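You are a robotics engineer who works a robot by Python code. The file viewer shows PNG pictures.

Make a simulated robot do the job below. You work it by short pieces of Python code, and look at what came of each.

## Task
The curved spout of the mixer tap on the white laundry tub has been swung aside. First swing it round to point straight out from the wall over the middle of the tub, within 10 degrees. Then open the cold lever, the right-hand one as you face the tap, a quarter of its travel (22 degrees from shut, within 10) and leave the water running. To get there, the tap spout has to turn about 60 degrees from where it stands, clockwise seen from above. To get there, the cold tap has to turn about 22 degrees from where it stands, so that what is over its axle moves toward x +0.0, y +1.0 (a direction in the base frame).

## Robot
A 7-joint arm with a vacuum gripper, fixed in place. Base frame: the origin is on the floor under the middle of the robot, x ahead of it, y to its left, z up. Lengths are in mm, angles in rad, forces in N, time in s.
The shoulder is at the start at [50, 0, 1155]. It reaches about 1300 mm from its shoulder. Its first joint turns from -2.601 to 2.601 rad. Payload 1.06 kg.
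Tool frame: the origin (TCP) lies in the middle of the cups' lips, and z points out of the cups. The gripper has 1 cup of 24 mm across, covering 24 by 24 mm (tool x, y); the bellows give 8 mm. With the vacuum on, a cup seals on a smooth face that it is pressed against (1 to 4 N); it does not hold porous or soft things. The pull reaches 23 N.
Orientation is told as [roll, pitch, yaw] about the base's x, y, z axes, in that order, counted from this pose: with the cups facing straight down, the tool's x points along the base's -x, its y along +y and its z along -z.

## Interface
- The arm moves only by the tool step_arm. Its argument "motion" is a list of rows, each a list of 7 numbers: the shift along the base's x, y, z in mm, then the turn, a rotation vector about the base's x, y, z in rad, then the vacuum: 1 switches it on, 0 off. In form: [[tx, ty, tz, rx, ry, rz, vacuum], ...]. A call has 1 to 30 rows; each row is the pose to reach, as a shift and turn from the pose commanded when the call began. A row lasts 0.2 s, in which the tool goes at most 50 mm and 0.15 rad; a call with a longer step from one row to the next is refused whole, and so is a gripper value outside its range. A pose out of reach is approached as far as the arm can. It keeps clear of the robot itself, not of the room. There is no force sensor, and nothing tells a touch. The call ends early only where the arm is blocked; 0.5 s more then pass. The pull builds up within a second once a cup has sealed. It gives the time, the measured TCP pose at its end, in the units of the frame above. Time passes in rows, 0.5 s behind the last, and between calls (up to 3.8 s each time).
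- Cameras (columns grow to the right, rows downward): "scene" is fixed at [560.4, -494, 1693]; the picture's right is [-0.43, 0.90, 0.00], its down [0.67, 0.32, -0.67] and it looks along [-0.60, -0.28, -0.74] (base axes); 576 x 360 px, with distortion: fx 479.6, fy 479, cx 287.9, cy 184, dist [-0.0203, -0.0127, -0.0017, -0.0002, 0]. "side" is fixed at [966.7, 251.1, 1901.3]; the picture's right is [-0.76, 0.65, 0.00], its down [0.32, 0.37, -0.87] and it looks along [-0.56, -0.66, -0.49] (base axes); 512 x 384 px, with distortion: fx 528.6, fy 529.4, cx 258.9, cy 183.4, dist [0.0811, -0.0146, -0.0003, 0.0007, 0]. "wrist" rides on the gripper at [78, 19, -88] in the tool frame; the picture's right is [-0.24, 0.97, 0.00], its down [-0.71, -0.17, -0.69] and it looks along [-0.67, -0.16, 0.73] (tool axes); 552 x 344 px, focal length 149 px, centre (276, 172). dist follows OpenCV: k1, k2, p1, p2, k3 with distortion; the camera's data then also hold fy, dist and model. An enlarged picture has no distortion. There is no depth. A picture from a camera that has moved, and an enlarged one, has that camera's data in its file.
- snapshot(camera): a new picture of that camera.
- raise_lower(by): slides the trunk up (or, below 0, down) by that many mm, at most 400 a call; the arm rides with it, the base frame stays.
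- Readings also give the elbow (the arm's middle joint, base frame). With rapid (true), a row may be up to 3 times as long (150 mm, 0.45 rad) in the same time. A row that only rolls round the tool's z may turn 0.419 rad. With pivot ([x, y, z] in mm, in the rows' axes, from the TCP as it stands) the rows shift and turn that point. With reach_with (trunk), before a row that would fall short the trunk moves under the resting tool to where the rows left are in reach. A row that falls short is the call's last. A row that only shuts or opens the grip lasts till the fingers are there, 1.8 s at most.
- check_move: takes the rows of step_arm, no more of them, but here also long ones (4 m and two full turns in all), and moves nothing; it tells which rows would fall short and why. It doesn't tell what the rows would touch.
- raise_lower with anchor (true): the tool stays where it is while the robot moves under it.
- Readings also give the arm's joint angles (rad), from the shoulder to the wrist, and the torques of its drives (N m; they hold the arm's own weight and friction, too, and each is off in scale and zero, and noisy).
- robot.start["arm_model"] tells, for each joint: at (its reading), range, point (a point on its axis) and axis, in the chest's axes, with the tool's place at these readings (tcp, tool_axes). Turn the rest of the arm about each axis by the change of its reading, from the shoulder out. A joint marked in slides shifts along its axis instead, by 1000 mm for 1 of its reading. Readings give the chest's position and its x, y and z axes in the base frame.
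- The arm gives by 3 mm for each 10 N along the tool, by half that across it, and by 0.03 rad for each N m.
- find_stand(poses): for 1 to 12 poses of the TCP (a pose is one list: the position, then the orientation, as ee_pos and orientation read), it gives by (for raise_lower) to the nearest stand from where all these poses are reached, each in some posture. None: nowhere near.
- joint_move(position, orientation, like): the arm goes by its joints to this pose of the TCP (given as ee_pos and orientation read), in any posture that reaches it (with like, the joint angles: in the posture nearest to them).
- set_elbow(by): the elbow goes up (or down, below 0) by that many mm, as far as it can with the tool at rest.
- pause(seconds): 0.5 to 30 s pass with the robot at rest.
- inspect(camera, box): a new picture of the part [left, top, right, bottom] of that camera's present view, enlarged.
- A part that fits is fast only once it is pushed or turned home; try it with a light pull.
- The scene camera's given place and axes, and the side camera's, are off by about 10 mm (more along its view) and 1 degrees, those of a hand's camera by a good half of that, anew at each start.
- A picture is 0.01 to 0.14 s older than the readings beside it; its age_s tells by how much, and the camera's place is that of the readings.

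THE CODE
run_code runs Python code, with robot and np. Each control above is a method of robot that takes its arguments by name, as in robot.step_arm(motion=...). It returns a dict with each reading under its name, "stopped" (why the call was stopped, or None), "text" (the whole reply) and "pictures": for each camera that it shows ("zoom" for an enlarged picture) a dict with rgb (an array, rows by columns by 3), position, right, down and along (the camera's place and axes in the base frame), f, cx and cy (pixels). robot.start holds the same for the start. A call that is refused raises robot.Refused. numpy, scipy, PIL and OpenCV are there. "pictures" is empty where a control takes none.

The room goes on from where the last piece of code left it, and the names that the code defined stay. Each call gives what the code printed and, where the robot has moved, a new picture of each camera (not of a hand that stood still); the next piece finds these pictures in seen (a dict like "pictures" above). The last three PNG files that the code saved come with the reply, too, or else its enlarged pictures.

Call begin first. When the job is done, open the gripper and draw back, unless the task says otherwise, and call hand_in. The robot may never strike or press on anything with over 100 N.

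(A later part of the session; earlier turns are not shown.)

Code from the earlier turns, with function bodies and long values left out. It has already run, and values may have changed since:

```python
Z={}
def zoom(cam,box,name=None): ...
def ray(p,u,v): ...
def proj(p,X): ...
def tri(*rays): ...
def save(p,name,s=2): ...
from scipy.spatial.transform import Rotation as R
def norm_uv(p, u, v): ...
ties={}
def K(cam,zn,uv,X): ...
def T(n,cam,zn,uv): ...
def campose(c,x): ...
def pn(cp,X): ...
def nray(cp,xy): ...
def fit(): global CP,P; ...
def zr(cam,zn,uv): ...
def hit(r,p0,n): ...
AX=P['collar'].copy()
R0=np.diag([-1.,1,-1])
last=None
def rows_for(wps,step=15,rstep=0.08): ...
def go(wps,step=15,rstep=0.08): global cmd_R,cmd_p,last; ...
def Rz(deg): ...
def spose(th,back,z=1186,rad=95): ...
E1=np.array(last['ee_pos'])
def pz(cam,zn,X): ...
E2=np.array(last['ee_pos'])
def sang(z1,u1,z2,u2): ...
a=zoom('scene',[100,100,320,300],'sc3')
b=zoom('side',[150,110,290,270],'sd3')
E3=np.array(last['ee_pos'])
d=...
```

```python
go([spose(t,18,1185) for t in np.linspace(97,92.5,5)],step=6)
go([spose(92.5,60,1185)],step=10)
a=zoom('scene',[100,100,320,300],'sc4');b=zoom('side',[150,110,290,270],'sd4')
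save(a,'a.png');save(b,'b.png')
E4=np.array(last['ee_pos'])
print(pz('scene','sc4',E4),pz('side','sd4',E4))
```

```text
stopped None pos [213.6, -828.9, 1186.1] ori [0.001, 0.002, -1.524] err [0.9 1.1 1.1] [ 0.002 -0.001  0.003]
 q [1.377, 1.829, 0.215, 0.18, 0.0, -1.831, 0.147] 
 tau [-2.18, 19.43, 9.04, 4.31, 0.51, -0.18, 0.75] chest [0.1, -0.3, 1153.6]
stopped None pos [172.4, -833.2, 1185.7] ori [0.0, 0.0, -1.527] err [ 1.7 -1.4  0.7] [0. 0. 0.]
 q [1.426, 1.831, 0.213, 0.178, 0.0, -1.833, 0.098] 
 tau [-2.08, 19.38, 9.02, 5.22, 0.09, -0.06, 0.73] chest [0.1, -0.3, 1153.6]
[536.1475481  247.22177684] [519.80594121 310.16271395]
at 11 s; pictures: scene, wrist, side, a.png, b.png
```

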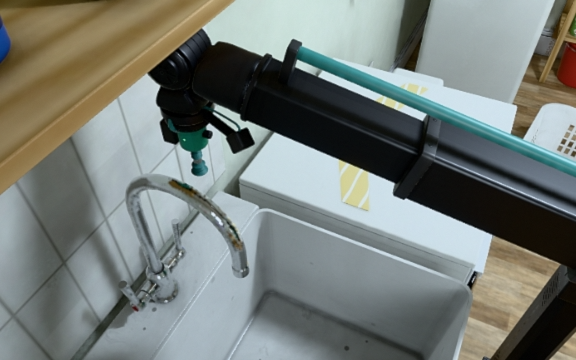

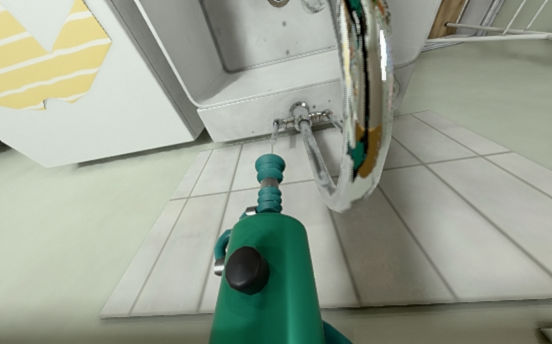

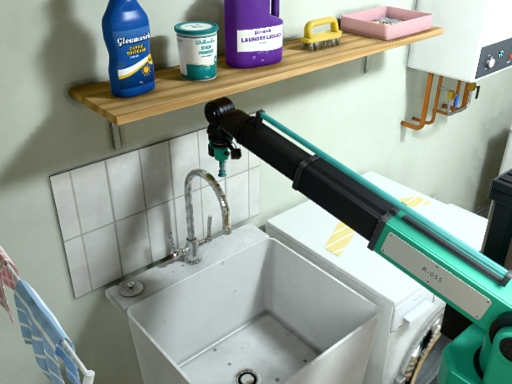

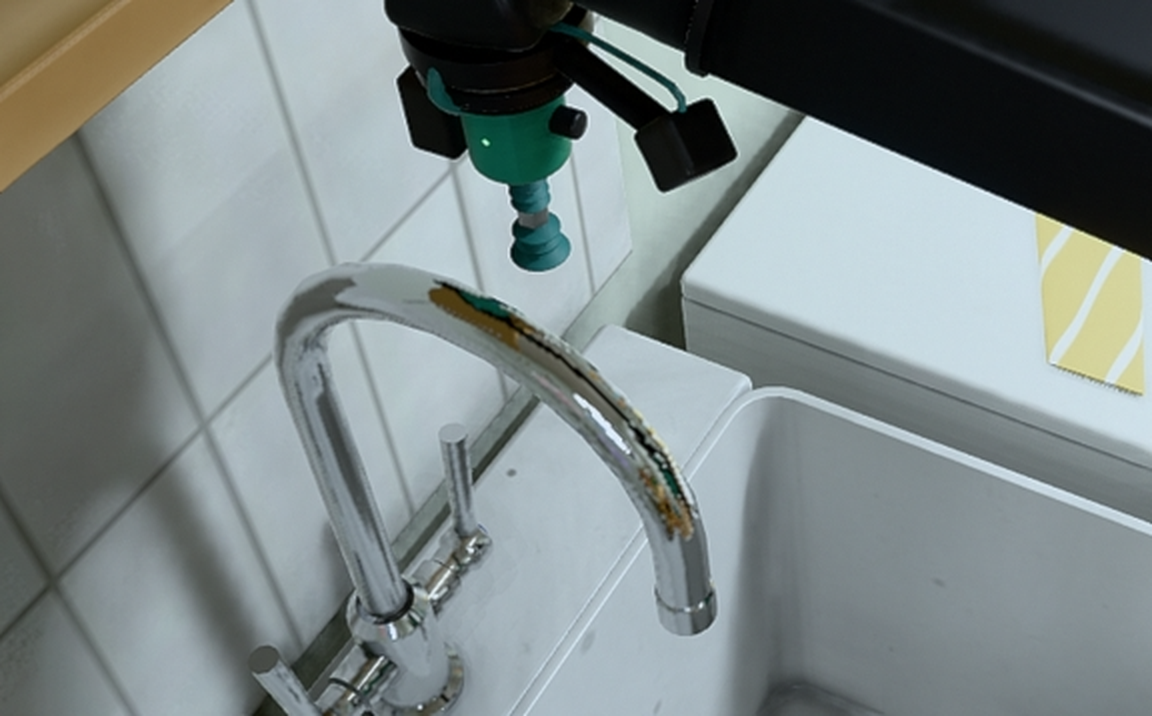

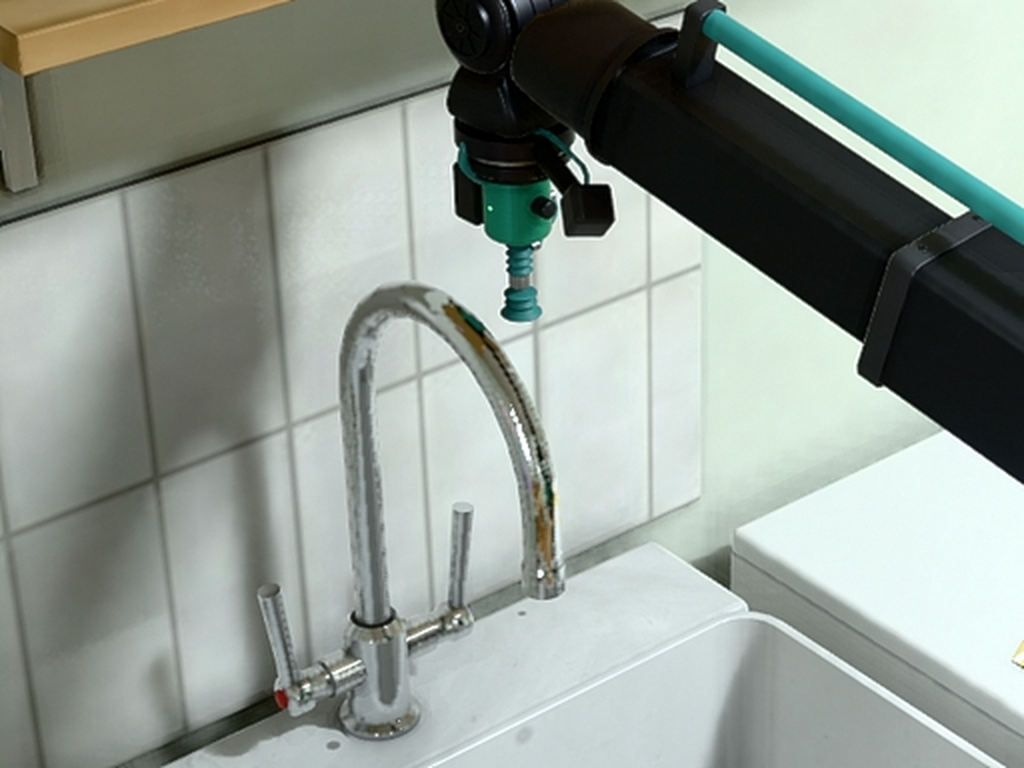

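```python
K('scene','sc4',(540,249),E4);K('side','sd4',(521,312),E4)
T('outlet4','scene','sc4',(686,615));T('outlet4','side','sd4',(544,589))
T('tA','scene','sc4',(203,424));T('tA','side','sd4',(419,375))
T('tB','scene','sc4',(54,583));T('tB','side','sd4',(290,426))
T('tcorner','scene','sc4',(632,250));T('tcorner','side','sd4',(700,498))
T('wm','scene','sc4',(683,278));T('wm','side','sd4',(734,531))
fit()
AX=P['collar'].copy()
sang('sc4',(686,615),'sd4',(544,589))
dz=np.array([0.8,-0.25,-0.55]);dz/=np.linalg.norm(dz)
xt=np.array([dz[2],0,-dz[0]]);xt/=np.linalg.norm(xt);yt=np.cross(dz,xt)
RL=R.from_matrix(np.c_[xt,yt,dz]@R0.T);print(RL.as_euler('xyz'))
wps=[([100,-832,1185],Rz(-87.5)),([90,-832,1170],Rz(0)),([120,-860,1060],RL),([120,-950,1000],RL),([172,-955,975],RL),([172,-915,970],RL)]
print(robot.check_move(motion=rows_for(wps,80,0.3))['text'])
```

```text
cams [-7.052630e+01  2.441760e+01 -1.424871e+02 -1.492000e-01  5.700000e-02
  9.100000e-02  4.787060e+01 -1.285650e+01  8.110180e+01  1.830000e-02
 -2.320000e-02 -3.990000e-02]
res [ -7.1   2.4 -14.2  -9.9   3.8   6.1   4.8  -1.3   8.1   1.2  -1.5  -2.7
  -5.7  -1.2   5.5   4.5   0.5  -3.1   4.6   4.3  -1.4   1.4   5.7   3.6
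   0.   -0.   -0.1   0.   -4.   -0.3   8.3   3.1  -2.4  -0.    4.6   1.4
  -0.8   0.1   1.6   0.3   3.   -1.2  -5.4   0.5  -1.    0.1   2.    0.3
   0.2  -0.2  -0.6   0.4  -0.3   0.6   0.6  -0.8   0.    0.    3.3   3.7
  -3.3   1.8   8.8  -2.    8.3   1.7 -24.5 -12.5   4.1   1.6 -11.3  -8.5
   1.   -1.1  -1.8   1.1   0.6  -0.7  -1.    0.7]
coldtip [   24.5 -1125.5   829.3]
hottip [  215.9 -1084.1   858.9]
red [  198.4 -1125.8   726.5]
spot [  146.4 -1151.9   637.5]
spot2 [ -175.6 -1338.7   502.2]
collar [  109.2 -1131.7   759.6]
outlet [ -54.3 -979.1  935.4]
tile1 [ -602.1 -1607.2   594.8]
led [ 489.9 -469.6 1550.5]
outlet4 [ 175.9 -808.8  999.9]
tA [ 309.6 -826.1 1229.1]
tB [ 355.1 -862.6 1190.2]
tcorner [ -839.3 -1799.4    93.4]
wm [ -740.6 -1626.1   179.1]
outlet [ 183.  -809.7 1001.9] [8.7 8.7] rad 330.3 ang 77.1
[-2.52037222e-01 -9.68508981e-01 -2.77555756e-17]
every row is in reach
at 11 s; pictures: scene, wrist, side
```

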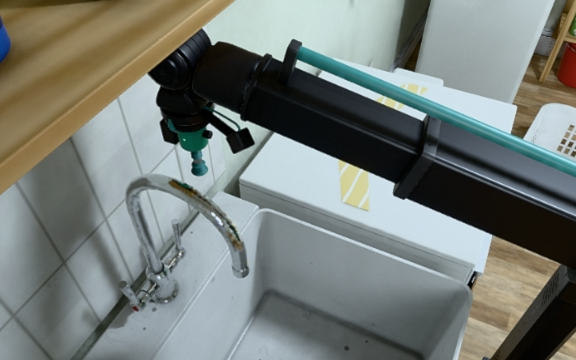

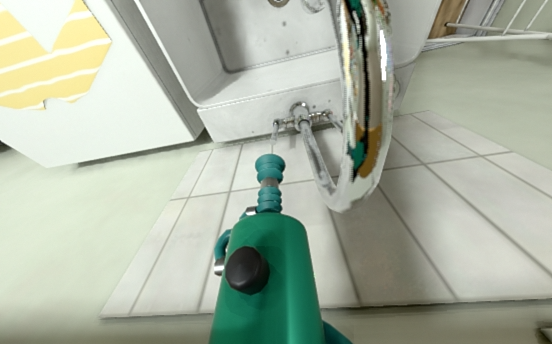

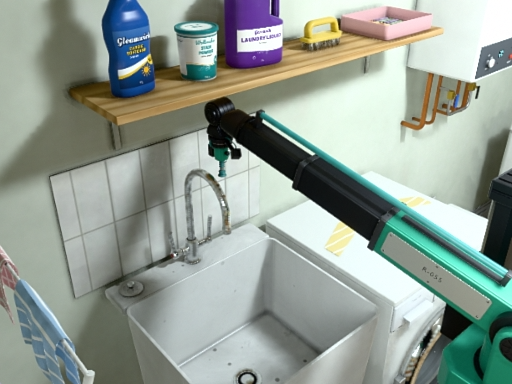

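```python
del ties['tA'],ties['tB']
T('tA','scene','sc4',(203,424));T('tA','side','sd4',(290,426))
T('tB','scene','sc4',(54,583));T('tB','side','sd4',(157,479))
fit()
AX=P['collar'].copy()
sang('sc4',(686,615),'sd4',(544,589))
```

```text
cams [-2.7000e-01 -7.8603e+00 -6.0580e-01 -4.4000e-03  8.3000e-03  6.9000e-03
 -4.0427e+00 -4.5068e+00  1.3434e+00 -6.5000e-03 -1.8000e-03 -1.0600e-02]
res [-0.  -0.8 -0.1 -0.3  0.6  0.5 -0.4 -0.5  0.1 -0.4 -0.1 -0.7  1.   0.3
  0.3 -0.  -0.5 -0.   0.2  0.1 -0.7 -0.1 -0.1 -0.6  0.  -0.  -0.1  0.
 -0.1  0.1  0.3 -0.  -0.   0.   0.1 -0.  -0.   0.   0.1 -0.  -0.   0.
  0.1 -0.  -0.1  0.1  0.3 -0.1  0.  -0.  -0.   0.   0.2 -0.3 -0.5  0.4
 -0.1  0.1  0.2 -0.1  0.3 -0.3 -0.7  0.3  0.  -0.  -0.1  0.  -0.   0.
  0.1 -0.   0.  -0.  -0.1  0.  -0.   0.   0.  -0. ]
coldtip [ 160.  -924.3  997.6]
hottip [ 306.8 -927.4  997. ]
red [ 307.5 -925.8  913.8]
spot [ 277.3 -918.7  865.5]
spot2 [  94.3 -954.4  866.6]
collar [ 233.9 -925.7  943.7]
outlet [  70.5 -829.6 1063.5]
tile1 [ -51.8 -984.7 1065.6]
led [ 161.8 -906.5 1277. ]
outlet4 [ 236.2 -737.5 1063.4]
tcorner [ -96.7 -983.7  868.3]
wm [ -98.1 -946.2  856.6]
tA [ 242.5 -994.4 1061.2]
tB [ 340.3 -994.  1061.6]
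outlet [ 235.8 -737.3 1063.5] [0.8 0.8] rad 188.4 ang 89.4
at 11 s; pictures: none, as the robot has not moved
```

```python
go([([100,-832,1185],Rz(-87.5)),([90,-832,1170],Rz(0))],step=25,rstep=0.12)
go([([110,-860,1060],RL)],step=15,rstep=0.08)
a=zoom('scene',[130,130,290,300],'sc5');b=zoom('side',[170,150,280,270],'sd5')
save(a,'a.png');save(b,'b.png')
E5=np.array(last['ee_pos'])
print(pz('scene','sc5',E5),pz('side','sd5',E5))
```

```text
stopped None pos [90.3, -831.1, 1170.6] ori [0.0, 0.001, -0.002] err [0.3 0.9 0.6] [ 0.     0.001 -0.002]
 q [1.522, 1.817, 0.204, 0.173, 0.0, -1.817, -1.524] 
 tau [-1.33, 18.87, 9.04, 4.05, 0.14, 0.04, 0.79] chest [0.1, -0.3, 1153.6]
stopped None pos [110.1, -859.5, 1061.0] ori [-0.246, -0.971, -0.005] err [0.1 0.5 1. ] [ 0.003 -0.002 -0.   ]
 q [1.686, 1.585, 0.183, 0.154, 0.981, -1.424, -1.623] 
 tau [-1.39, 18.59, 1.09, -1.24, 0.64, 0.14, 0.69] chest [0.2, -0.2, 1153.6]
[600.29258879 258.37838479] [572.31283138 326.71915002]
at 18 s; pictures: scene, wrist, side, a.png, b.png
```

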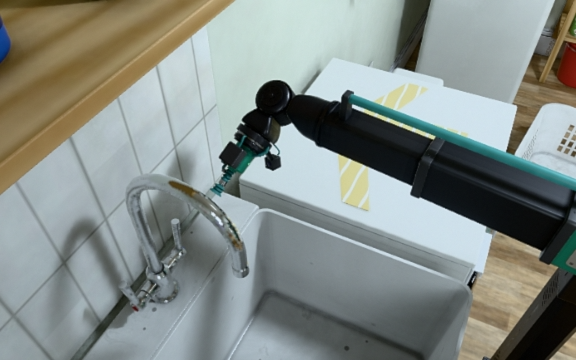

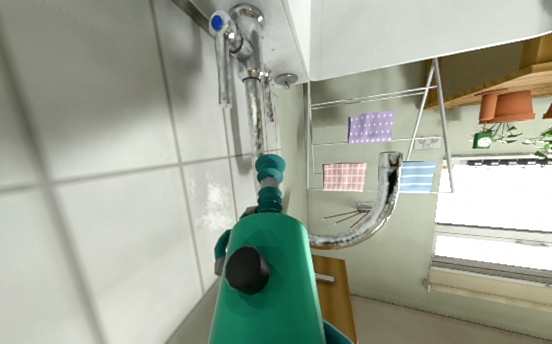

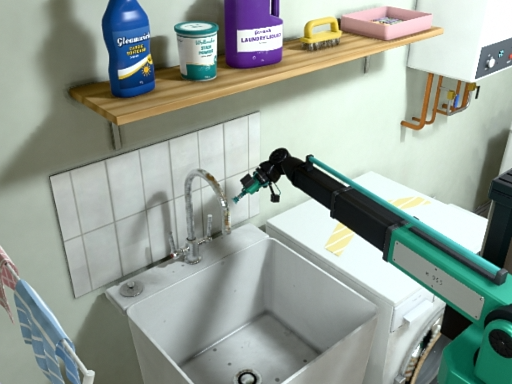

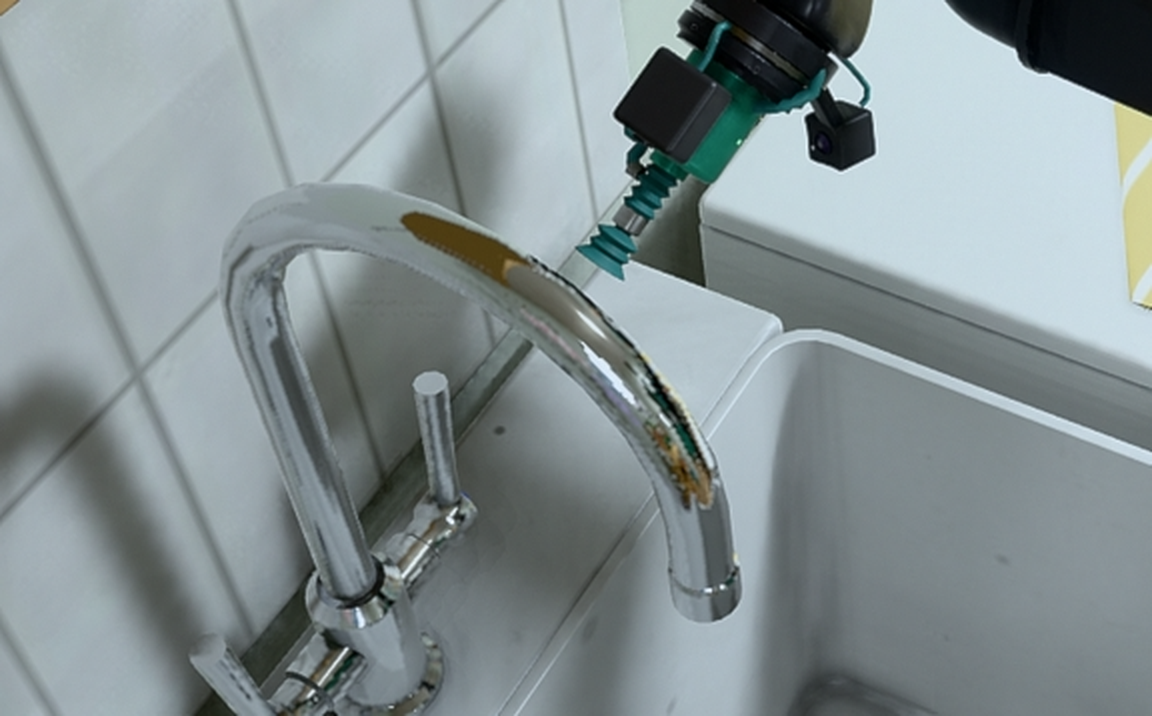

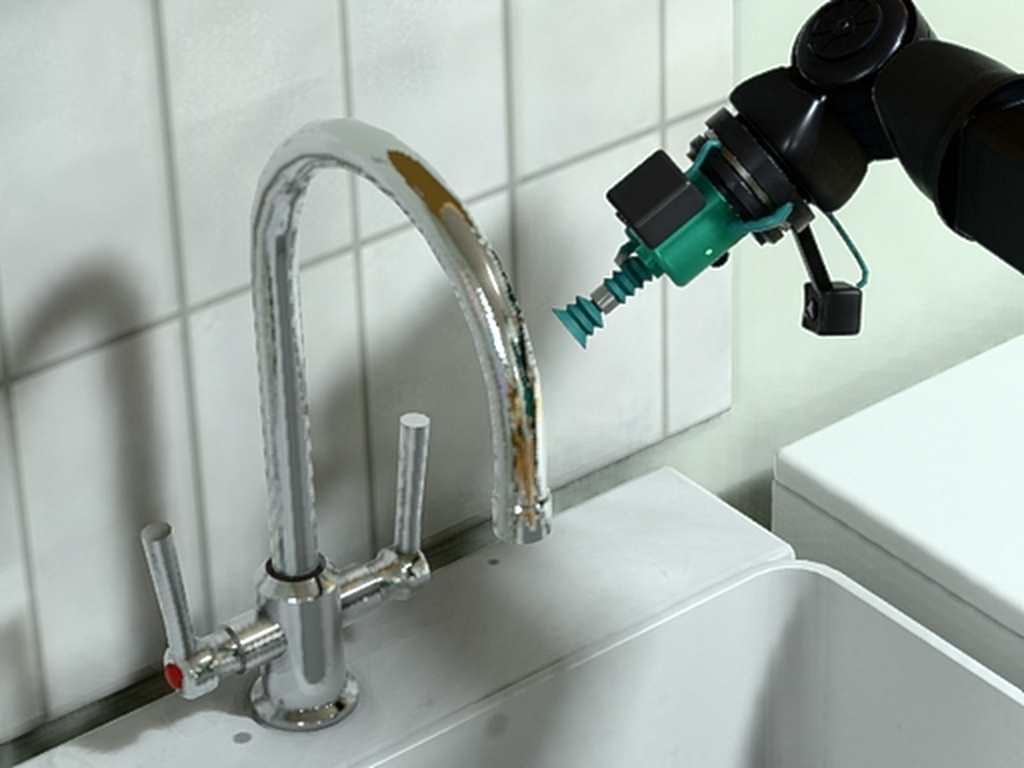

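```python
K('scene','sc5',(600.5,264),E5);K('side','sd5',(568.5,329),E5)
fit()
go([([112,-930,1005],RL)],step=12)
a=zoom('scene',[135,175,235,275],'sc6');b=zoom('side',[175,185,260,260],'sd6');c=zoom('wrist',[176,30,376,230],'w6')
save(a,'a.png');save(b,'b.png');save(c,'c.png')
E6=np.array(last['ee_pos'])
print(pz('scene','sc6',E6),pz('side','sd6',E6))
```

```text
cams [ 9.5650e-01 -6.7346e+00 -7.3715e+00 -7.0000e-03  1.7500e-02  1.0700e-02
 -2.7626e+00 -6.7040e+00 -4.4190e-01 -2.5000e-03  5.1000e-03 -8.4000e-03]
res [ 0.1 -0.7 -0.7 -0.5  1.2  0.7 -0.3 -0.7 -0.  -0.2  0.3 -0.6  0.9  0.4
  0.2 -0.1 -0.2  0.2  0.1  0.2 -0.8  0.3 -0.3 -0.4 -0.  -0.7  0.4 -0.2
  0.  -0.  -0.1  0.  -0.2  0.1  0.4 -0.1 -0.1  0.   0.1 -0.  -0.   0.
  0.1 -0.  -0.   0.   0.1 -0.  -0.1  0.1  0.3 -0.1  0.1 -0.1 -0.1  0.1
  0.2 -0.3 -0.4  0.4 -0.   0.   0.1 -0.1  0.3 -0.3 -0.8  0.4  0.  -0.
 -0.   0.  -0.   0.   0.1 -0.   0.  -0.  -0.   0.  -0.1  0.   0.2 -0. ]
coldtip [ 156.  -927.1  994.9]
hottip [ 303.3 -929.2  993.7]
red [ 302.9 -928.4  909.5]
spot [ 271.8 -921.8  860.7]
spot2 [  87.7 -959.1  861.9]
collar [ 229.4 -928.5  940. ]
outlet [  67.4 -831.9 1062.4]
tile1 [ -56.6 -989.3 1063.6]
led [ 163.1 -905.7 1277.4]
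outlet4 [ 233.6 -738.5 1062.2]
tcorner [-105.3 -990.3  863.7]
wm [-106.7 -952.5  852.3]
tA [ 239.6 -996.5 1058.3]
tB [ 337.6 -995.3 1058.4]
stopped None pos [111.4, -929.4, 1004.5] ori [-0.247, -0.968, -0.003] err [-0.6  0.6 -0.5] [0.003 0.001 0.001]
 q [1.676, 1.522, 0.218, 0.188, 0.988, -1.379, -1.67] 
 tau [-1.9, 21.55, -0.63, -3.48, 0.77, 0.15, 0.81] chest [0.1, -0.3, 1153.6]
[589.20544333 185.52150179] [543.23123008 234.69850245]
at 20 s; pictures: scene, wrist, side, a.png, b.png, c.png
```

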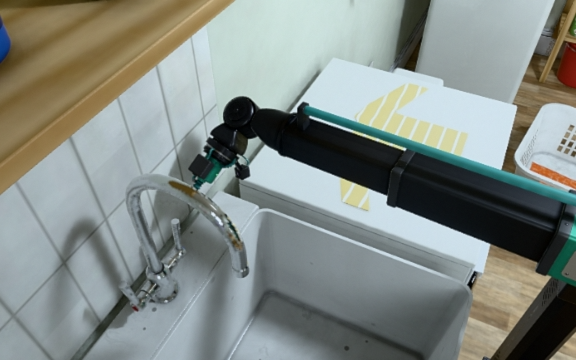

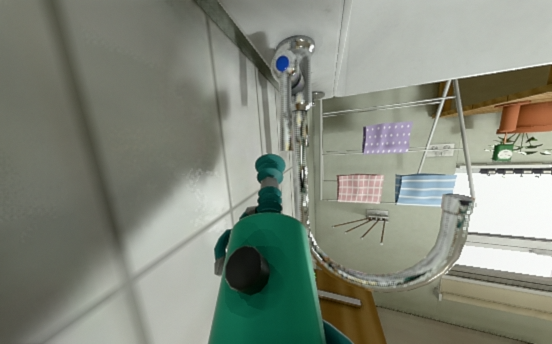

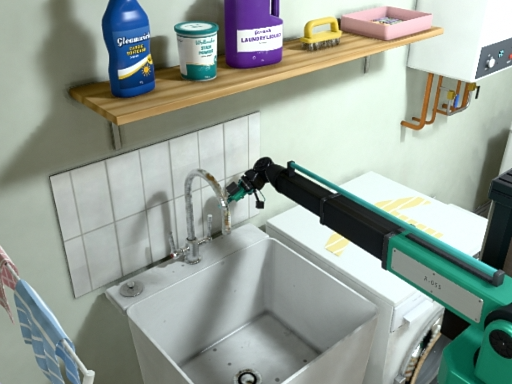

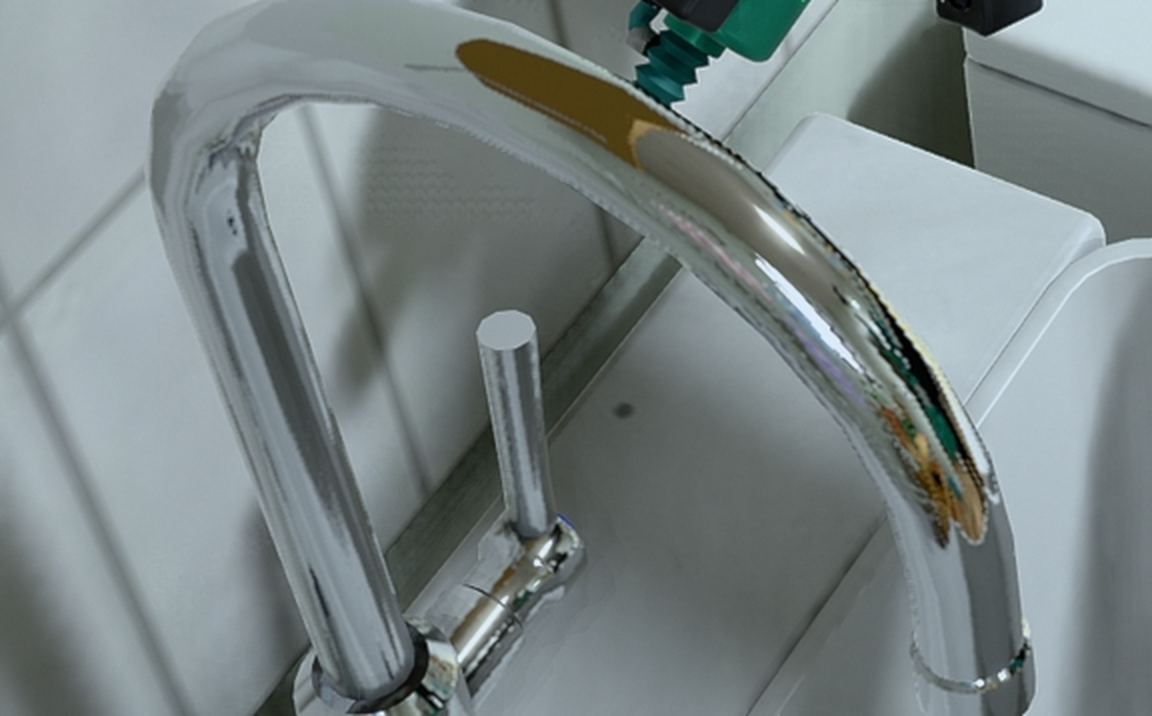

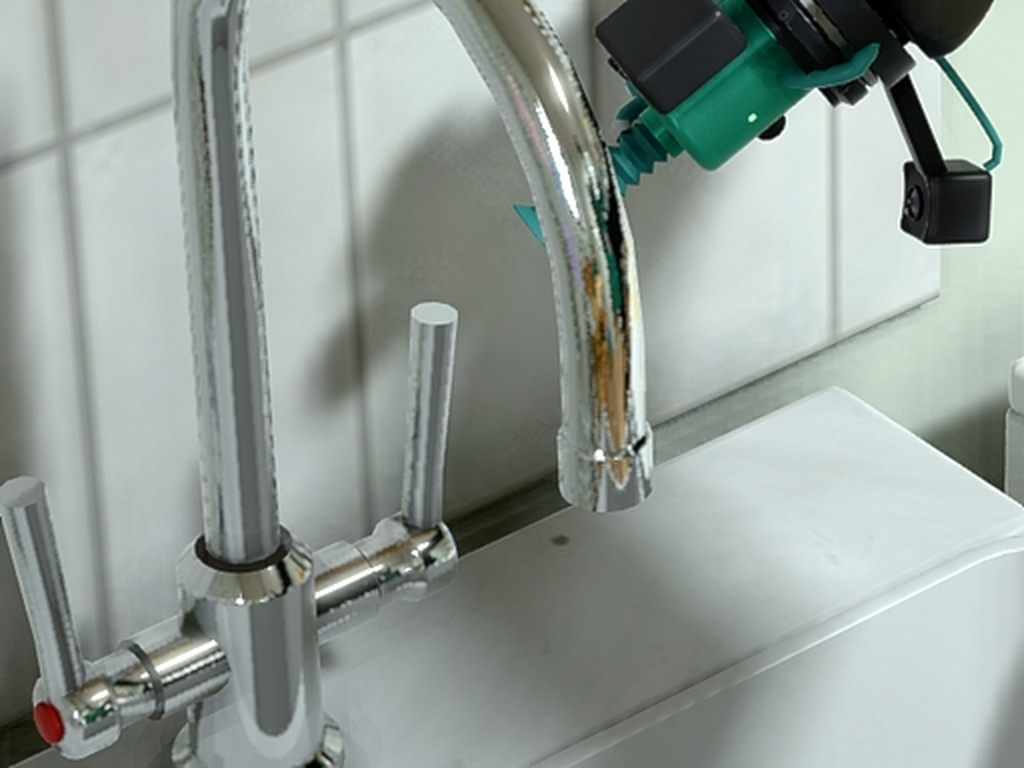

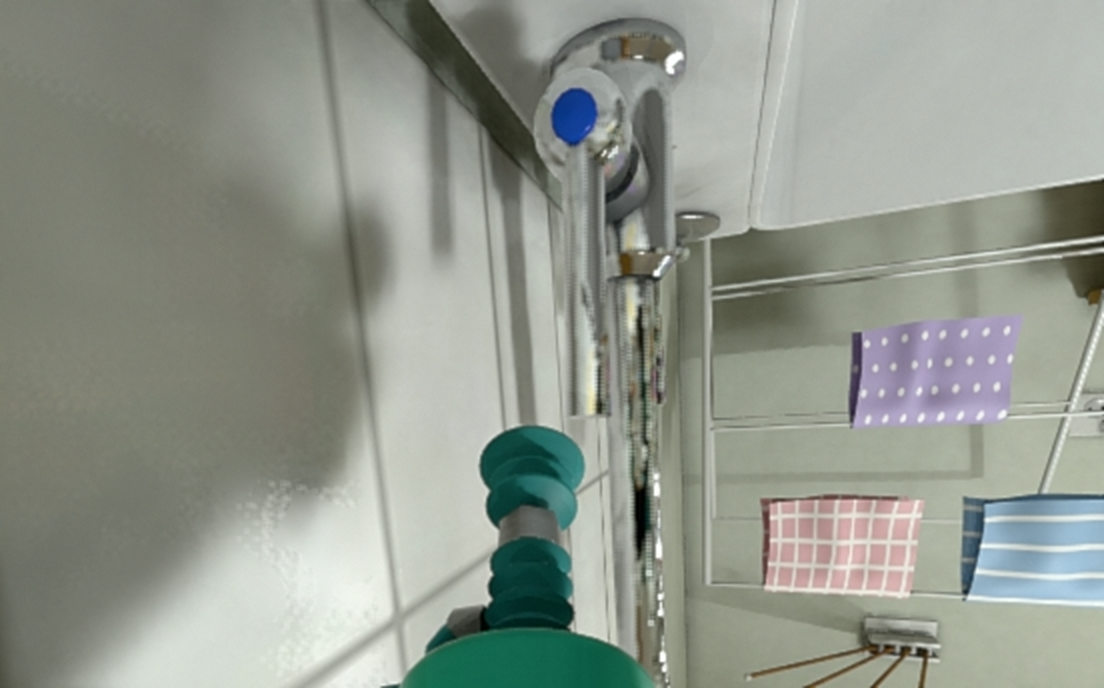

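```python
K('side','sd6',(535,231),E6)
fit()
w=Z['w6'];print((proj(w,E6)+.5)*2-.5, w['position'])
def wr(zn,uv):
    p=Z[zn];return ray(p,(uv[0]+.5)/2-.5,(uv[1]+.5)/2-.5)
print('tip',hit(wr('w6',(590,414)),P['coldtip'],[1,0,0]).round(1),'blue',hit(wr('w6',(574,116)),[P['coldtip'][0],0,0],[1,0,0]).round(1))
print('tip3',tri(wr('w6',(590,414)),zr('scene','sc6',(506,330)),zr('side','sd6',(434,314))))
print('tile crossing',[hit(wr('w6',(399,618)),[x,0,0],[1,0,0]).round(1) for x in (138,)])
```

```text
cams [ 1.6389e+00 -7.3101e+00 -8.0384e+00 -6.4000e-03  1.9100e-02  1.0500e-02
 -4.7150e-01 -7.6677e+00  2.3545e+00  3.0000e-04  6.4000e-03 -8.9000e-03]
res [ 0.2 -0.7 -0.8 -0.4  1.3  0.7 -0.  -0.8  0.2  0.   0.4 -0.6  0.9  0.3
  0.1 -0.3 -0.2  0.2  0.   0.  -0.7  0.3 -0.5 -0.5 -0.2 -0.5  0.  -0.4
  1.1  0.4  0.1 -0.  -0.1  0.1 -0.1  0.1  0.4 -0.1 -0.   0.   0.1 -0.
 -0.   0.   0.  -0.   0.  -0.  -0.   0.  -0.1  0.1  0.2 -0.1  0.1 -0.1
 -0.2  0.1  0.2 -0.3 -0.4  0.4 -0.   0.   0.1 -0.1  0.3 -0.3 -0.9  0.4
  0.  -0.  -0.1  0.  -0.   0.   0.  -0.   0.  -0.  -0.   0.  -0.1  0.
  0.2 -0. ]
coldtip [ 154.5 -928.1  993. ]
hottip [ 302.2 -930.1  991.8]
red [ 301.6 -929.4  907.1]
spot [ 270.3 -922.9  858. ]
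spot2 [  85.4 -960.6  859.1]
collar [ 227.9 -929.5  937.8]
outlet [  66.2 -832.5 1061.3]
tile1 [ -58.7 -990.6 1062. ]
led [ 163.1 -905.8 1277.2]
outlet4 [ 232.9 -738.9 1061.4]
tcorner [-108.6 -992.1  860.8]
wm [-109.8 -954.   849.5]
tA [ 238.5 -997.7 1056.4]
tB [ 336.7 -996.5 1056.5]
[558.36957426 481.9974592 ] [   2.5 -891.2  985.9]
tip [ 154.5 -933.1  990.9] blue [ 154.5 -933.9  909. ]
tip3 (array([ 151.79275041, -931.32216094,  990.12281616]), [1.2334181491625689, 1.4082573274846477, 0.20830151061697508])
tile crossing [array([ 138. , -998.7, 1055.8])]
at 20 s; pictures: none, as the robot has not moved
```

```python
C0=np.array([155.5,-959,977.]);TB=C0+17*dz
go([(TB-50*dz,RL)],step=8)
go([(TB,RL)],step=6)
a=zoom('scene',[135,175,235,275],'sc7');b=zoom('side',[175,185,260,260],'sd7');c=zoom('wrist',[176,30,376,230],'w7')
save(a,'a.png');save(b,'b.png');save(c,'c.png')
E7=np.array(last['ee_pos'])
print(pz('scene','sc7',E7),pz('side','sd7',E7))
```

```text
stopped None pos [129.4, -951.6, 994.2] ori [-0.246, -0.968, -0.005] err [ 0.2 -0.8 -0.9] [ 0.003  0.001 -0.   ]
 q [1.653, 1.511, 0.229, 0.199, 0.988, -1.354, -1.665] 
 tau [-1.47, 21.04, -1.76, -3.27, 0.73, 0.12, 0.79] chest [0.1, -0.4, 1153.6]
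stopped None pos [168.7, -964.4, 969.6] ori [-0.247, -0.968, -0.005] err [-0.4 -1.2  1.9] [ 0.003  0.001 -0.001]
 q [1.609, 1.484, 0.234, 0.206, 0.991, -1.302, -1.665] 
 tau [-1.74, 21.37, -2.08, -4.4, 0.75, 0.03, 0.72] chest [0.2, -0.4, 1153.6]
[374.2184641  376.96571004] [331.53958736 344.81919197]
at 23 s; pictures: scene, wrist, side, a.png, b.png, c.png
```

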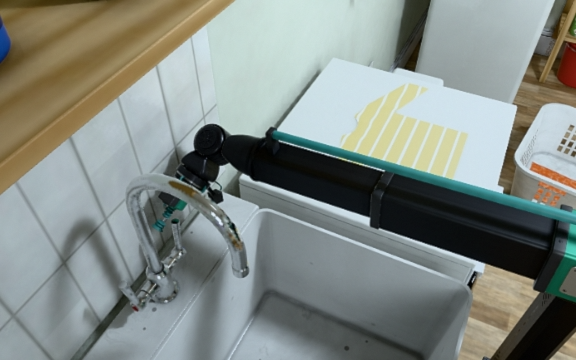

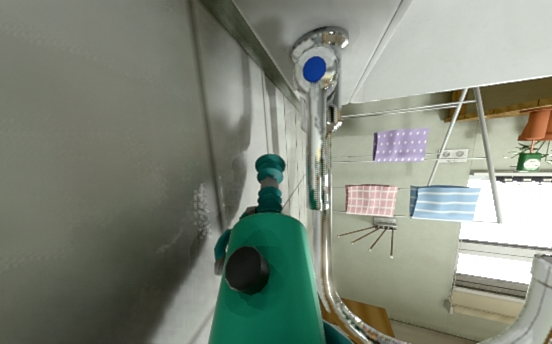

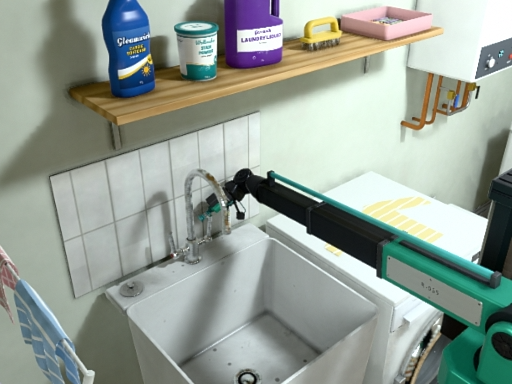

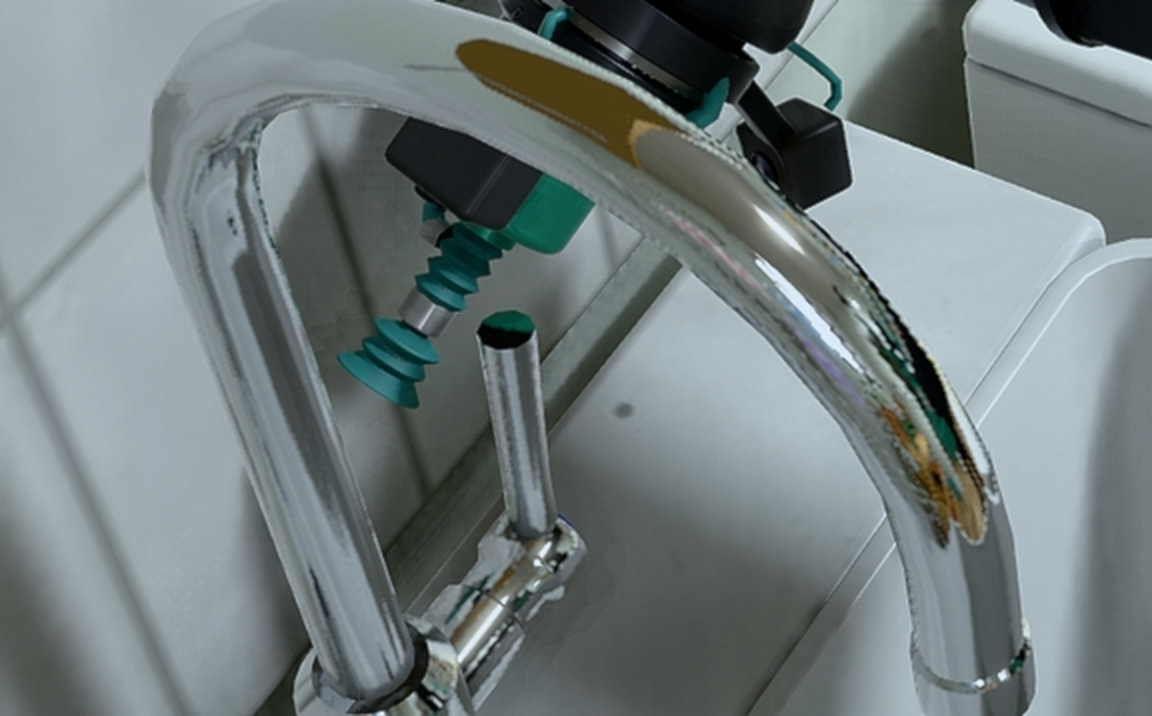

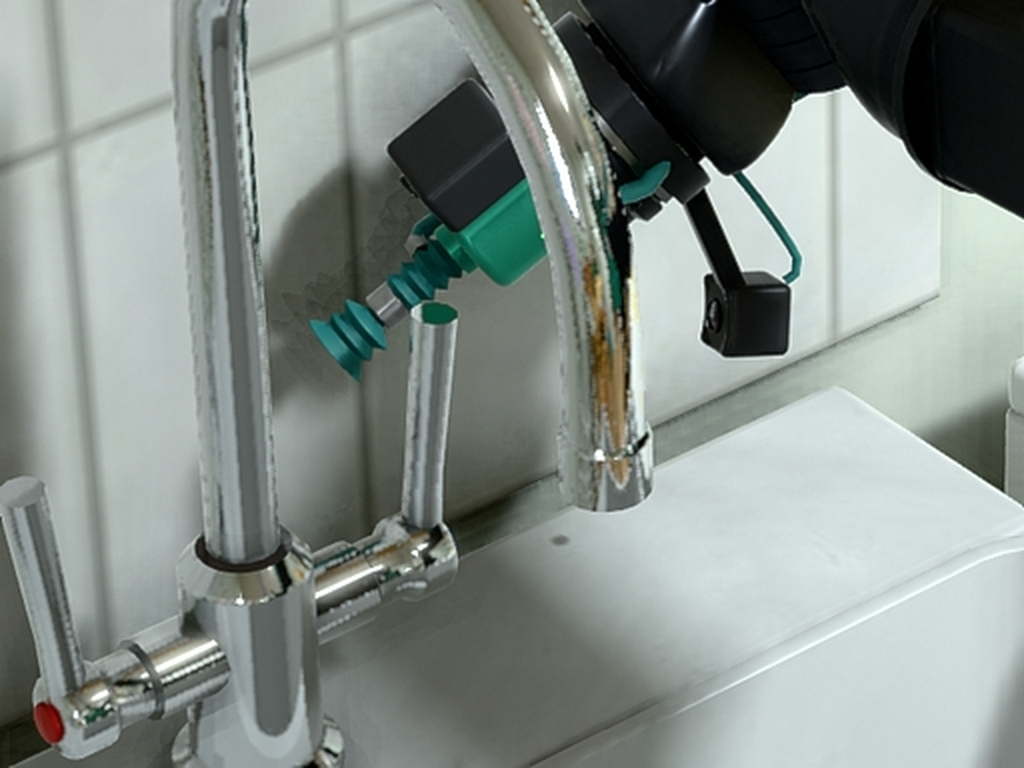

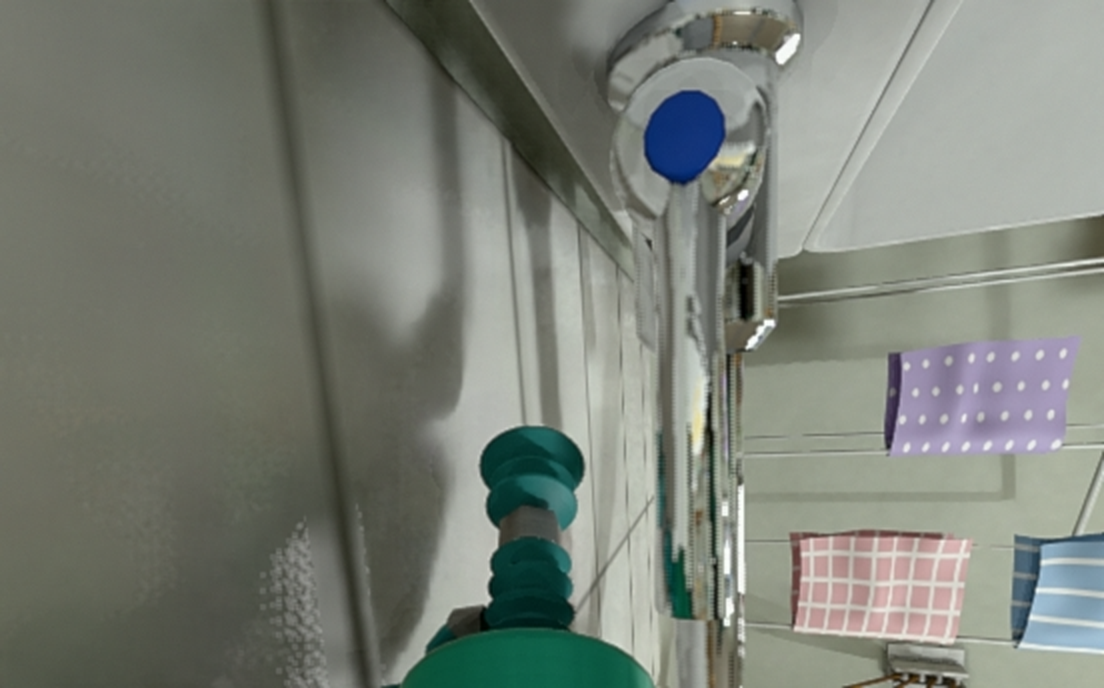

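```python
K('scene','sc7',(377,383),E7);K('side','sd7',(334,350),E7)
fit()
TIP0=tri(zr('scene','sc7',(506,330)),zr('side','sd7',(434,314)))[0];AXZ=P['red'][2]+0.6
print(TIP0,AXZ)
TB2=TB+[0,0,-2]
go([(TB2+[0,10,0],RL)],step=5)
go([(TB2+[0,27,0],RL)],step=2)
a=zoom('scene',[135,175,235,275],'sc8');b=zoom('side',[175,185,260,260],'sd8');c=zoom('wrist',[176,30,376,230],'w8')
save(a,'a.png');save(b,'b.png');save(c,'c.png')
```

```text
cams [ 2.1443e+00 -6.3176e+00 -1.0798e+01 -1.0800e-02  2.0100e-02  8.8000e-03
  6.9870e-01 -8.4484e+00 -5.5810e-01 -1.8000e-03  6.4000e-03 -1.0600e-02]
res [ 0.2 -0.6 -1.1 -0.7  1.3  0.6  0.1 -0.8 -0.1 -0.1  0.4 -0.7  0.7  0.5
  0.  -0.2 -0.4  0.3 -0.   0.1 -0.6  0.2 -0.4 -0.5  0.3 -0.1  0.1 -0.3
  1.2  0.7 -0.1 -0.6 -0.4 -0.6  0.1 -0.  -0.1  0.  -0.2  0.1  0.4 -0.1
 -0.1  0.   0.1 -0.  -0.   0.   0.  -0.  -0.   0.   0.  -0.  -0.1  0.1
  0.2 -0.1  0.1 -0.1 -0.2  0.2  0.2 -0.2 -0.4  0.3 -0.   0.   0.1 -0.
  0.4 -0.3 -0.9  0.4 -0.   0.   0.  -0.  -0.   0.   0.1 -0.1  0.  -0.
 -0.   0.  -0.1  0.   0.2 -0. ]
coldtip [ 153.8 -929.4  992.7]
hottip [ 301.5 -931.5  991.6]
red [ 300.7 -931.4  906.6]
spot [ 269.3 -925.1  857.3]
spot2 [  84.  -962.8  858.2]
collar [ 227.  -931.3  937.4]
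outlet [  65.9 -833.1 1061. ]
tile1 [ -59.8 -991.6 1061.8]
led [ 163.6 -904.9 1277.6]
outlet4 [ 232.9 -739.7 1061.1]
tcorner [-110.5 -994.3  859.8]
wm [-111.6 -956.1  848.4]
tA [ 237.7 -998.8 1056.4]
tB [ 336.  -997.6 1056.5]
[ 153.48420006 -929.23276881  992.682769  ] 907.1584661594799
stopped None pos [169.7, -953.4, 966.4] ori [-0.247, -0.968, -0.003] err [ 0.6 -0.2  0.7] [0.003 0.001 0.001]
 q [1.609, 1.48, 0.229, 0.201, 0.991, -1.3, -1.669] 
 tau [-1.53, 21.94, -2.25, -3.8, 0.72, 0.08, 0.77] chest [0.1, -0.2, 1153.6]
stopped None pos [168.9, -937.9, 965.8] ori [-0.246, -0.968, -0.005] err [-0.2 -1.7  0.1] [ 0.003  0.001 -0.   ]
 q [1.611, 1.478, 0.222, 0.192, 0.991, -1.302, -1.67] 
 tau [-2.15, 19.39, -5.97, -7.63, 0.51, -0.74, 0.75] chest [0.1, -0.6, 1153.6]
at 27 s; pictures: scene, wrist, side, a.png, b.png, c.png
```

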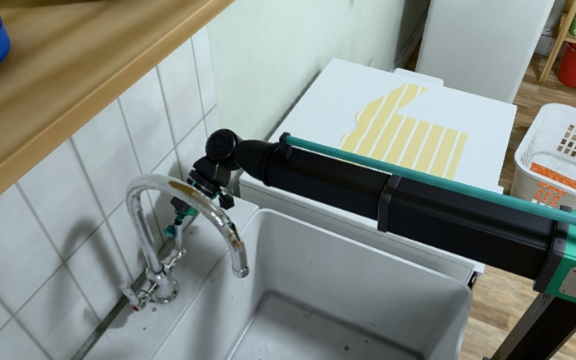

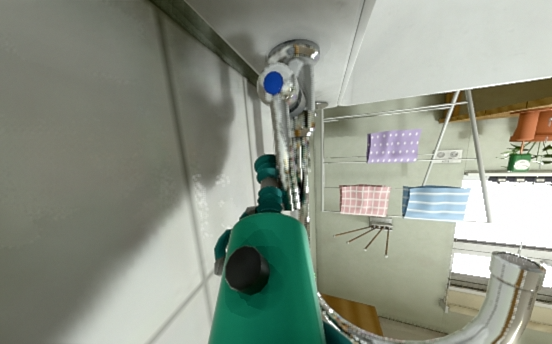

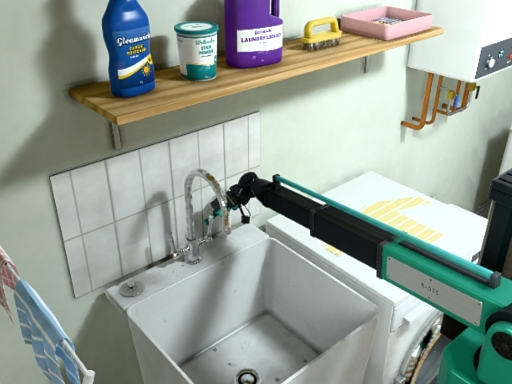

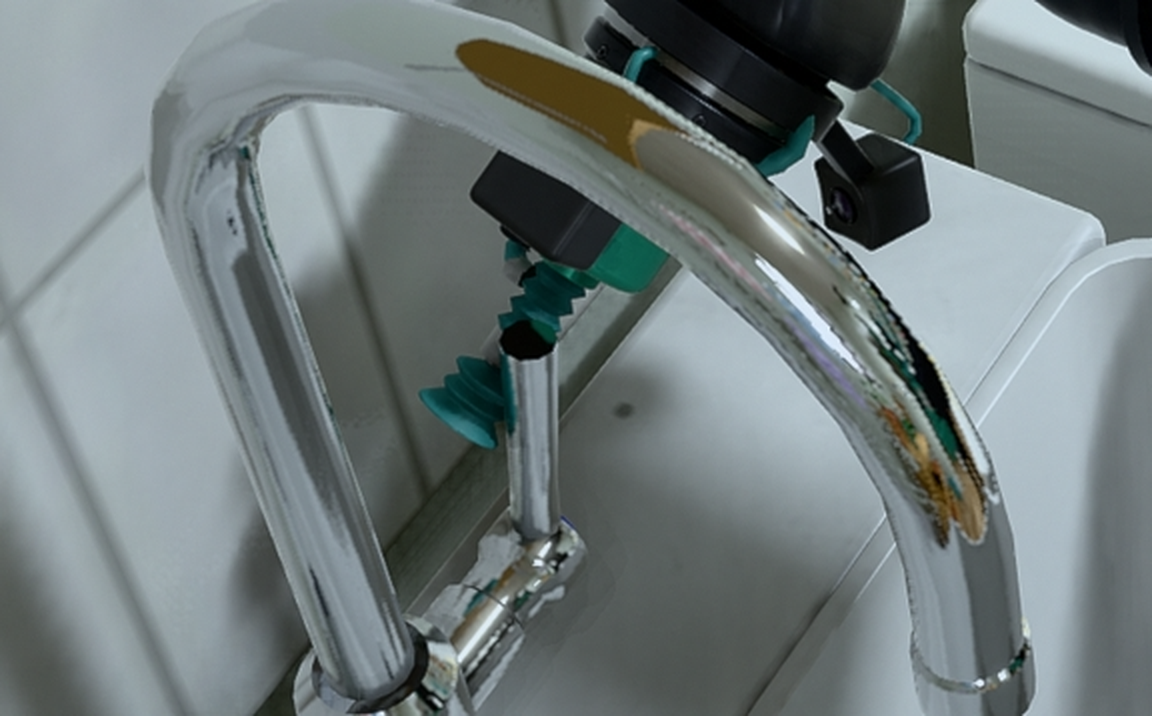

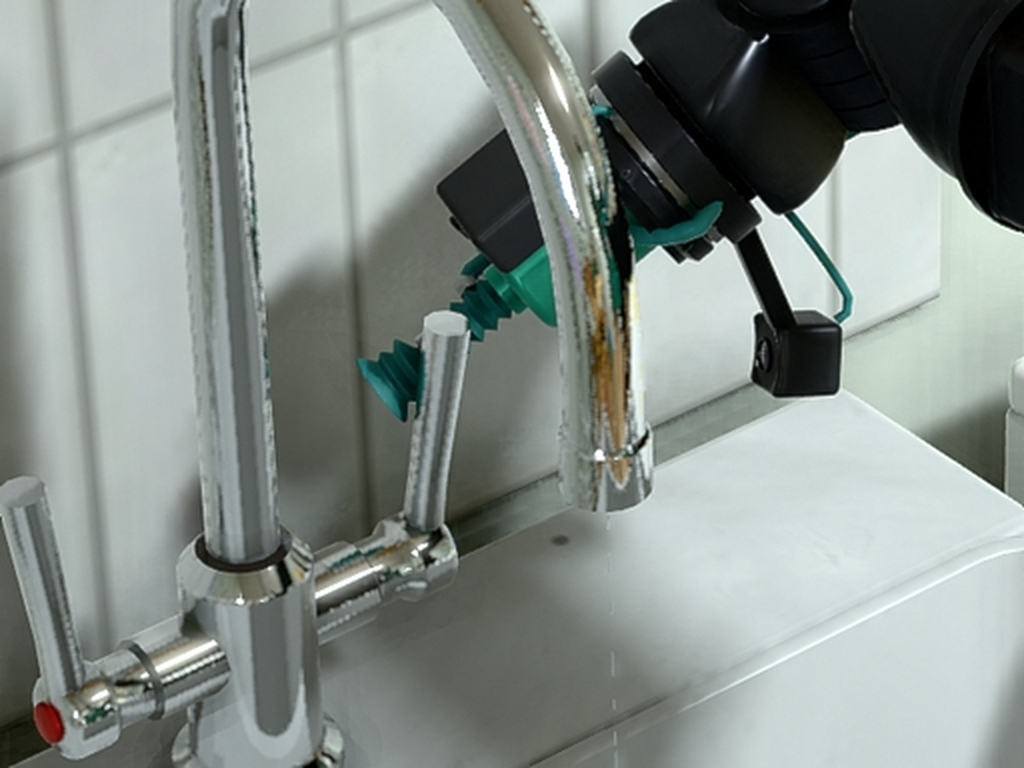

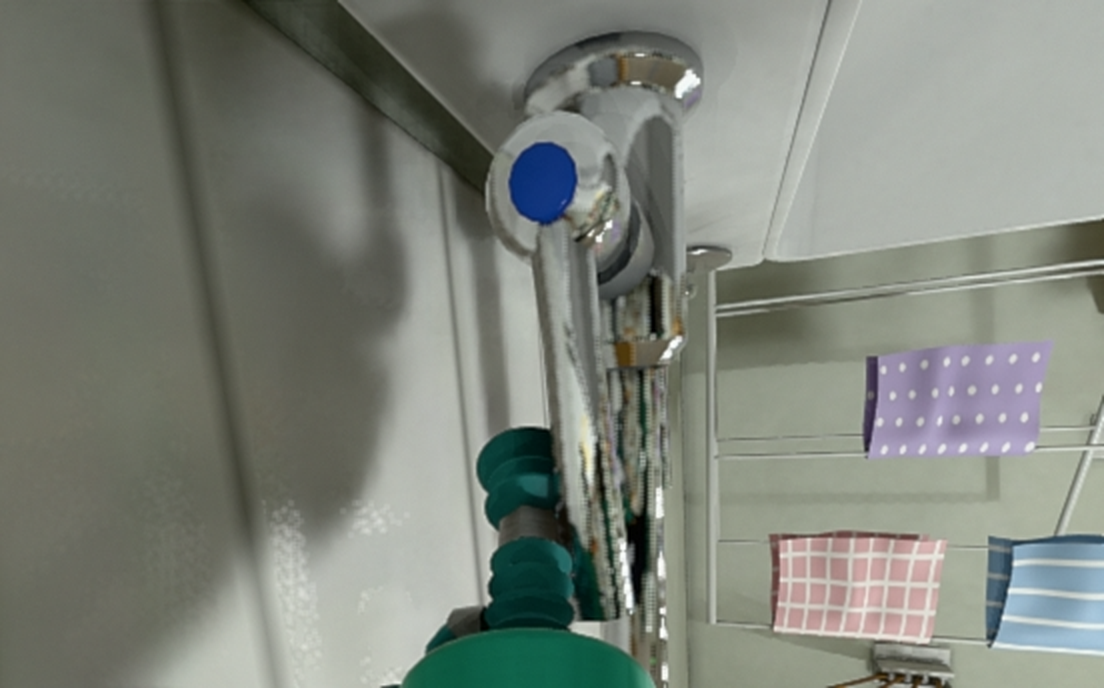

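```python
def lang(z1,u1,z2,u2):
    X,r=tri(zr('scene',z1,u1),zr('side',z2,u2))
    f=lambda X:np.degrees(np.arctan2(X[1]-TIP0[1],X[2]-AXZ)).round(1)
    A=hit(zr('scene',z1,u1),TIP0,[1,0,0]);B=hit(zr('side',z2,u2),TIP0,[1,0,0])
    print('tip',X.round(1),np.round(r,1),'angle',f(X),'scene only',f(A),'side only',f(B),'len',np.hypot(X[1]-TIP0[1],X[2]-AXZ).round(1))
lang('sc8',(527,340),'sd8',(445,322))
go([(TB2+[0,41,0],RL)],step=2)
a=zoom('scene',[135,175,235,275],'sc9');b=zoom('side',[175,185,260,260],'sd9');c=zoom('wrist',[176,30,376,230],'w9')
save(a,'a.png');save(b,'b.png');save(c,'c.png')
```

```text
tip [ 154.7 -921.7  994. ] [0.1 0.1] angle 5.0 scene only 4.4 side only 3.7 len 87.1
stopped None pos [168.8, -924.8, 966.3] ori [-0.247, -0.968, -0.003] err [-0.3 -2.6  0.6] [0.003 0.001 0.001]
 q [1.613, 1.477, 0.215, 0.185, 0.993, -1.3, -1.674] 
 tau [-2.87, 19.54, -6.35, -8.54, 0.77, -0.75, 0.8] chest [-0.0, -0.6, 1153.6]
at 35 s; pictures: scene, wrist, side, a.png, b.png, c.png
```

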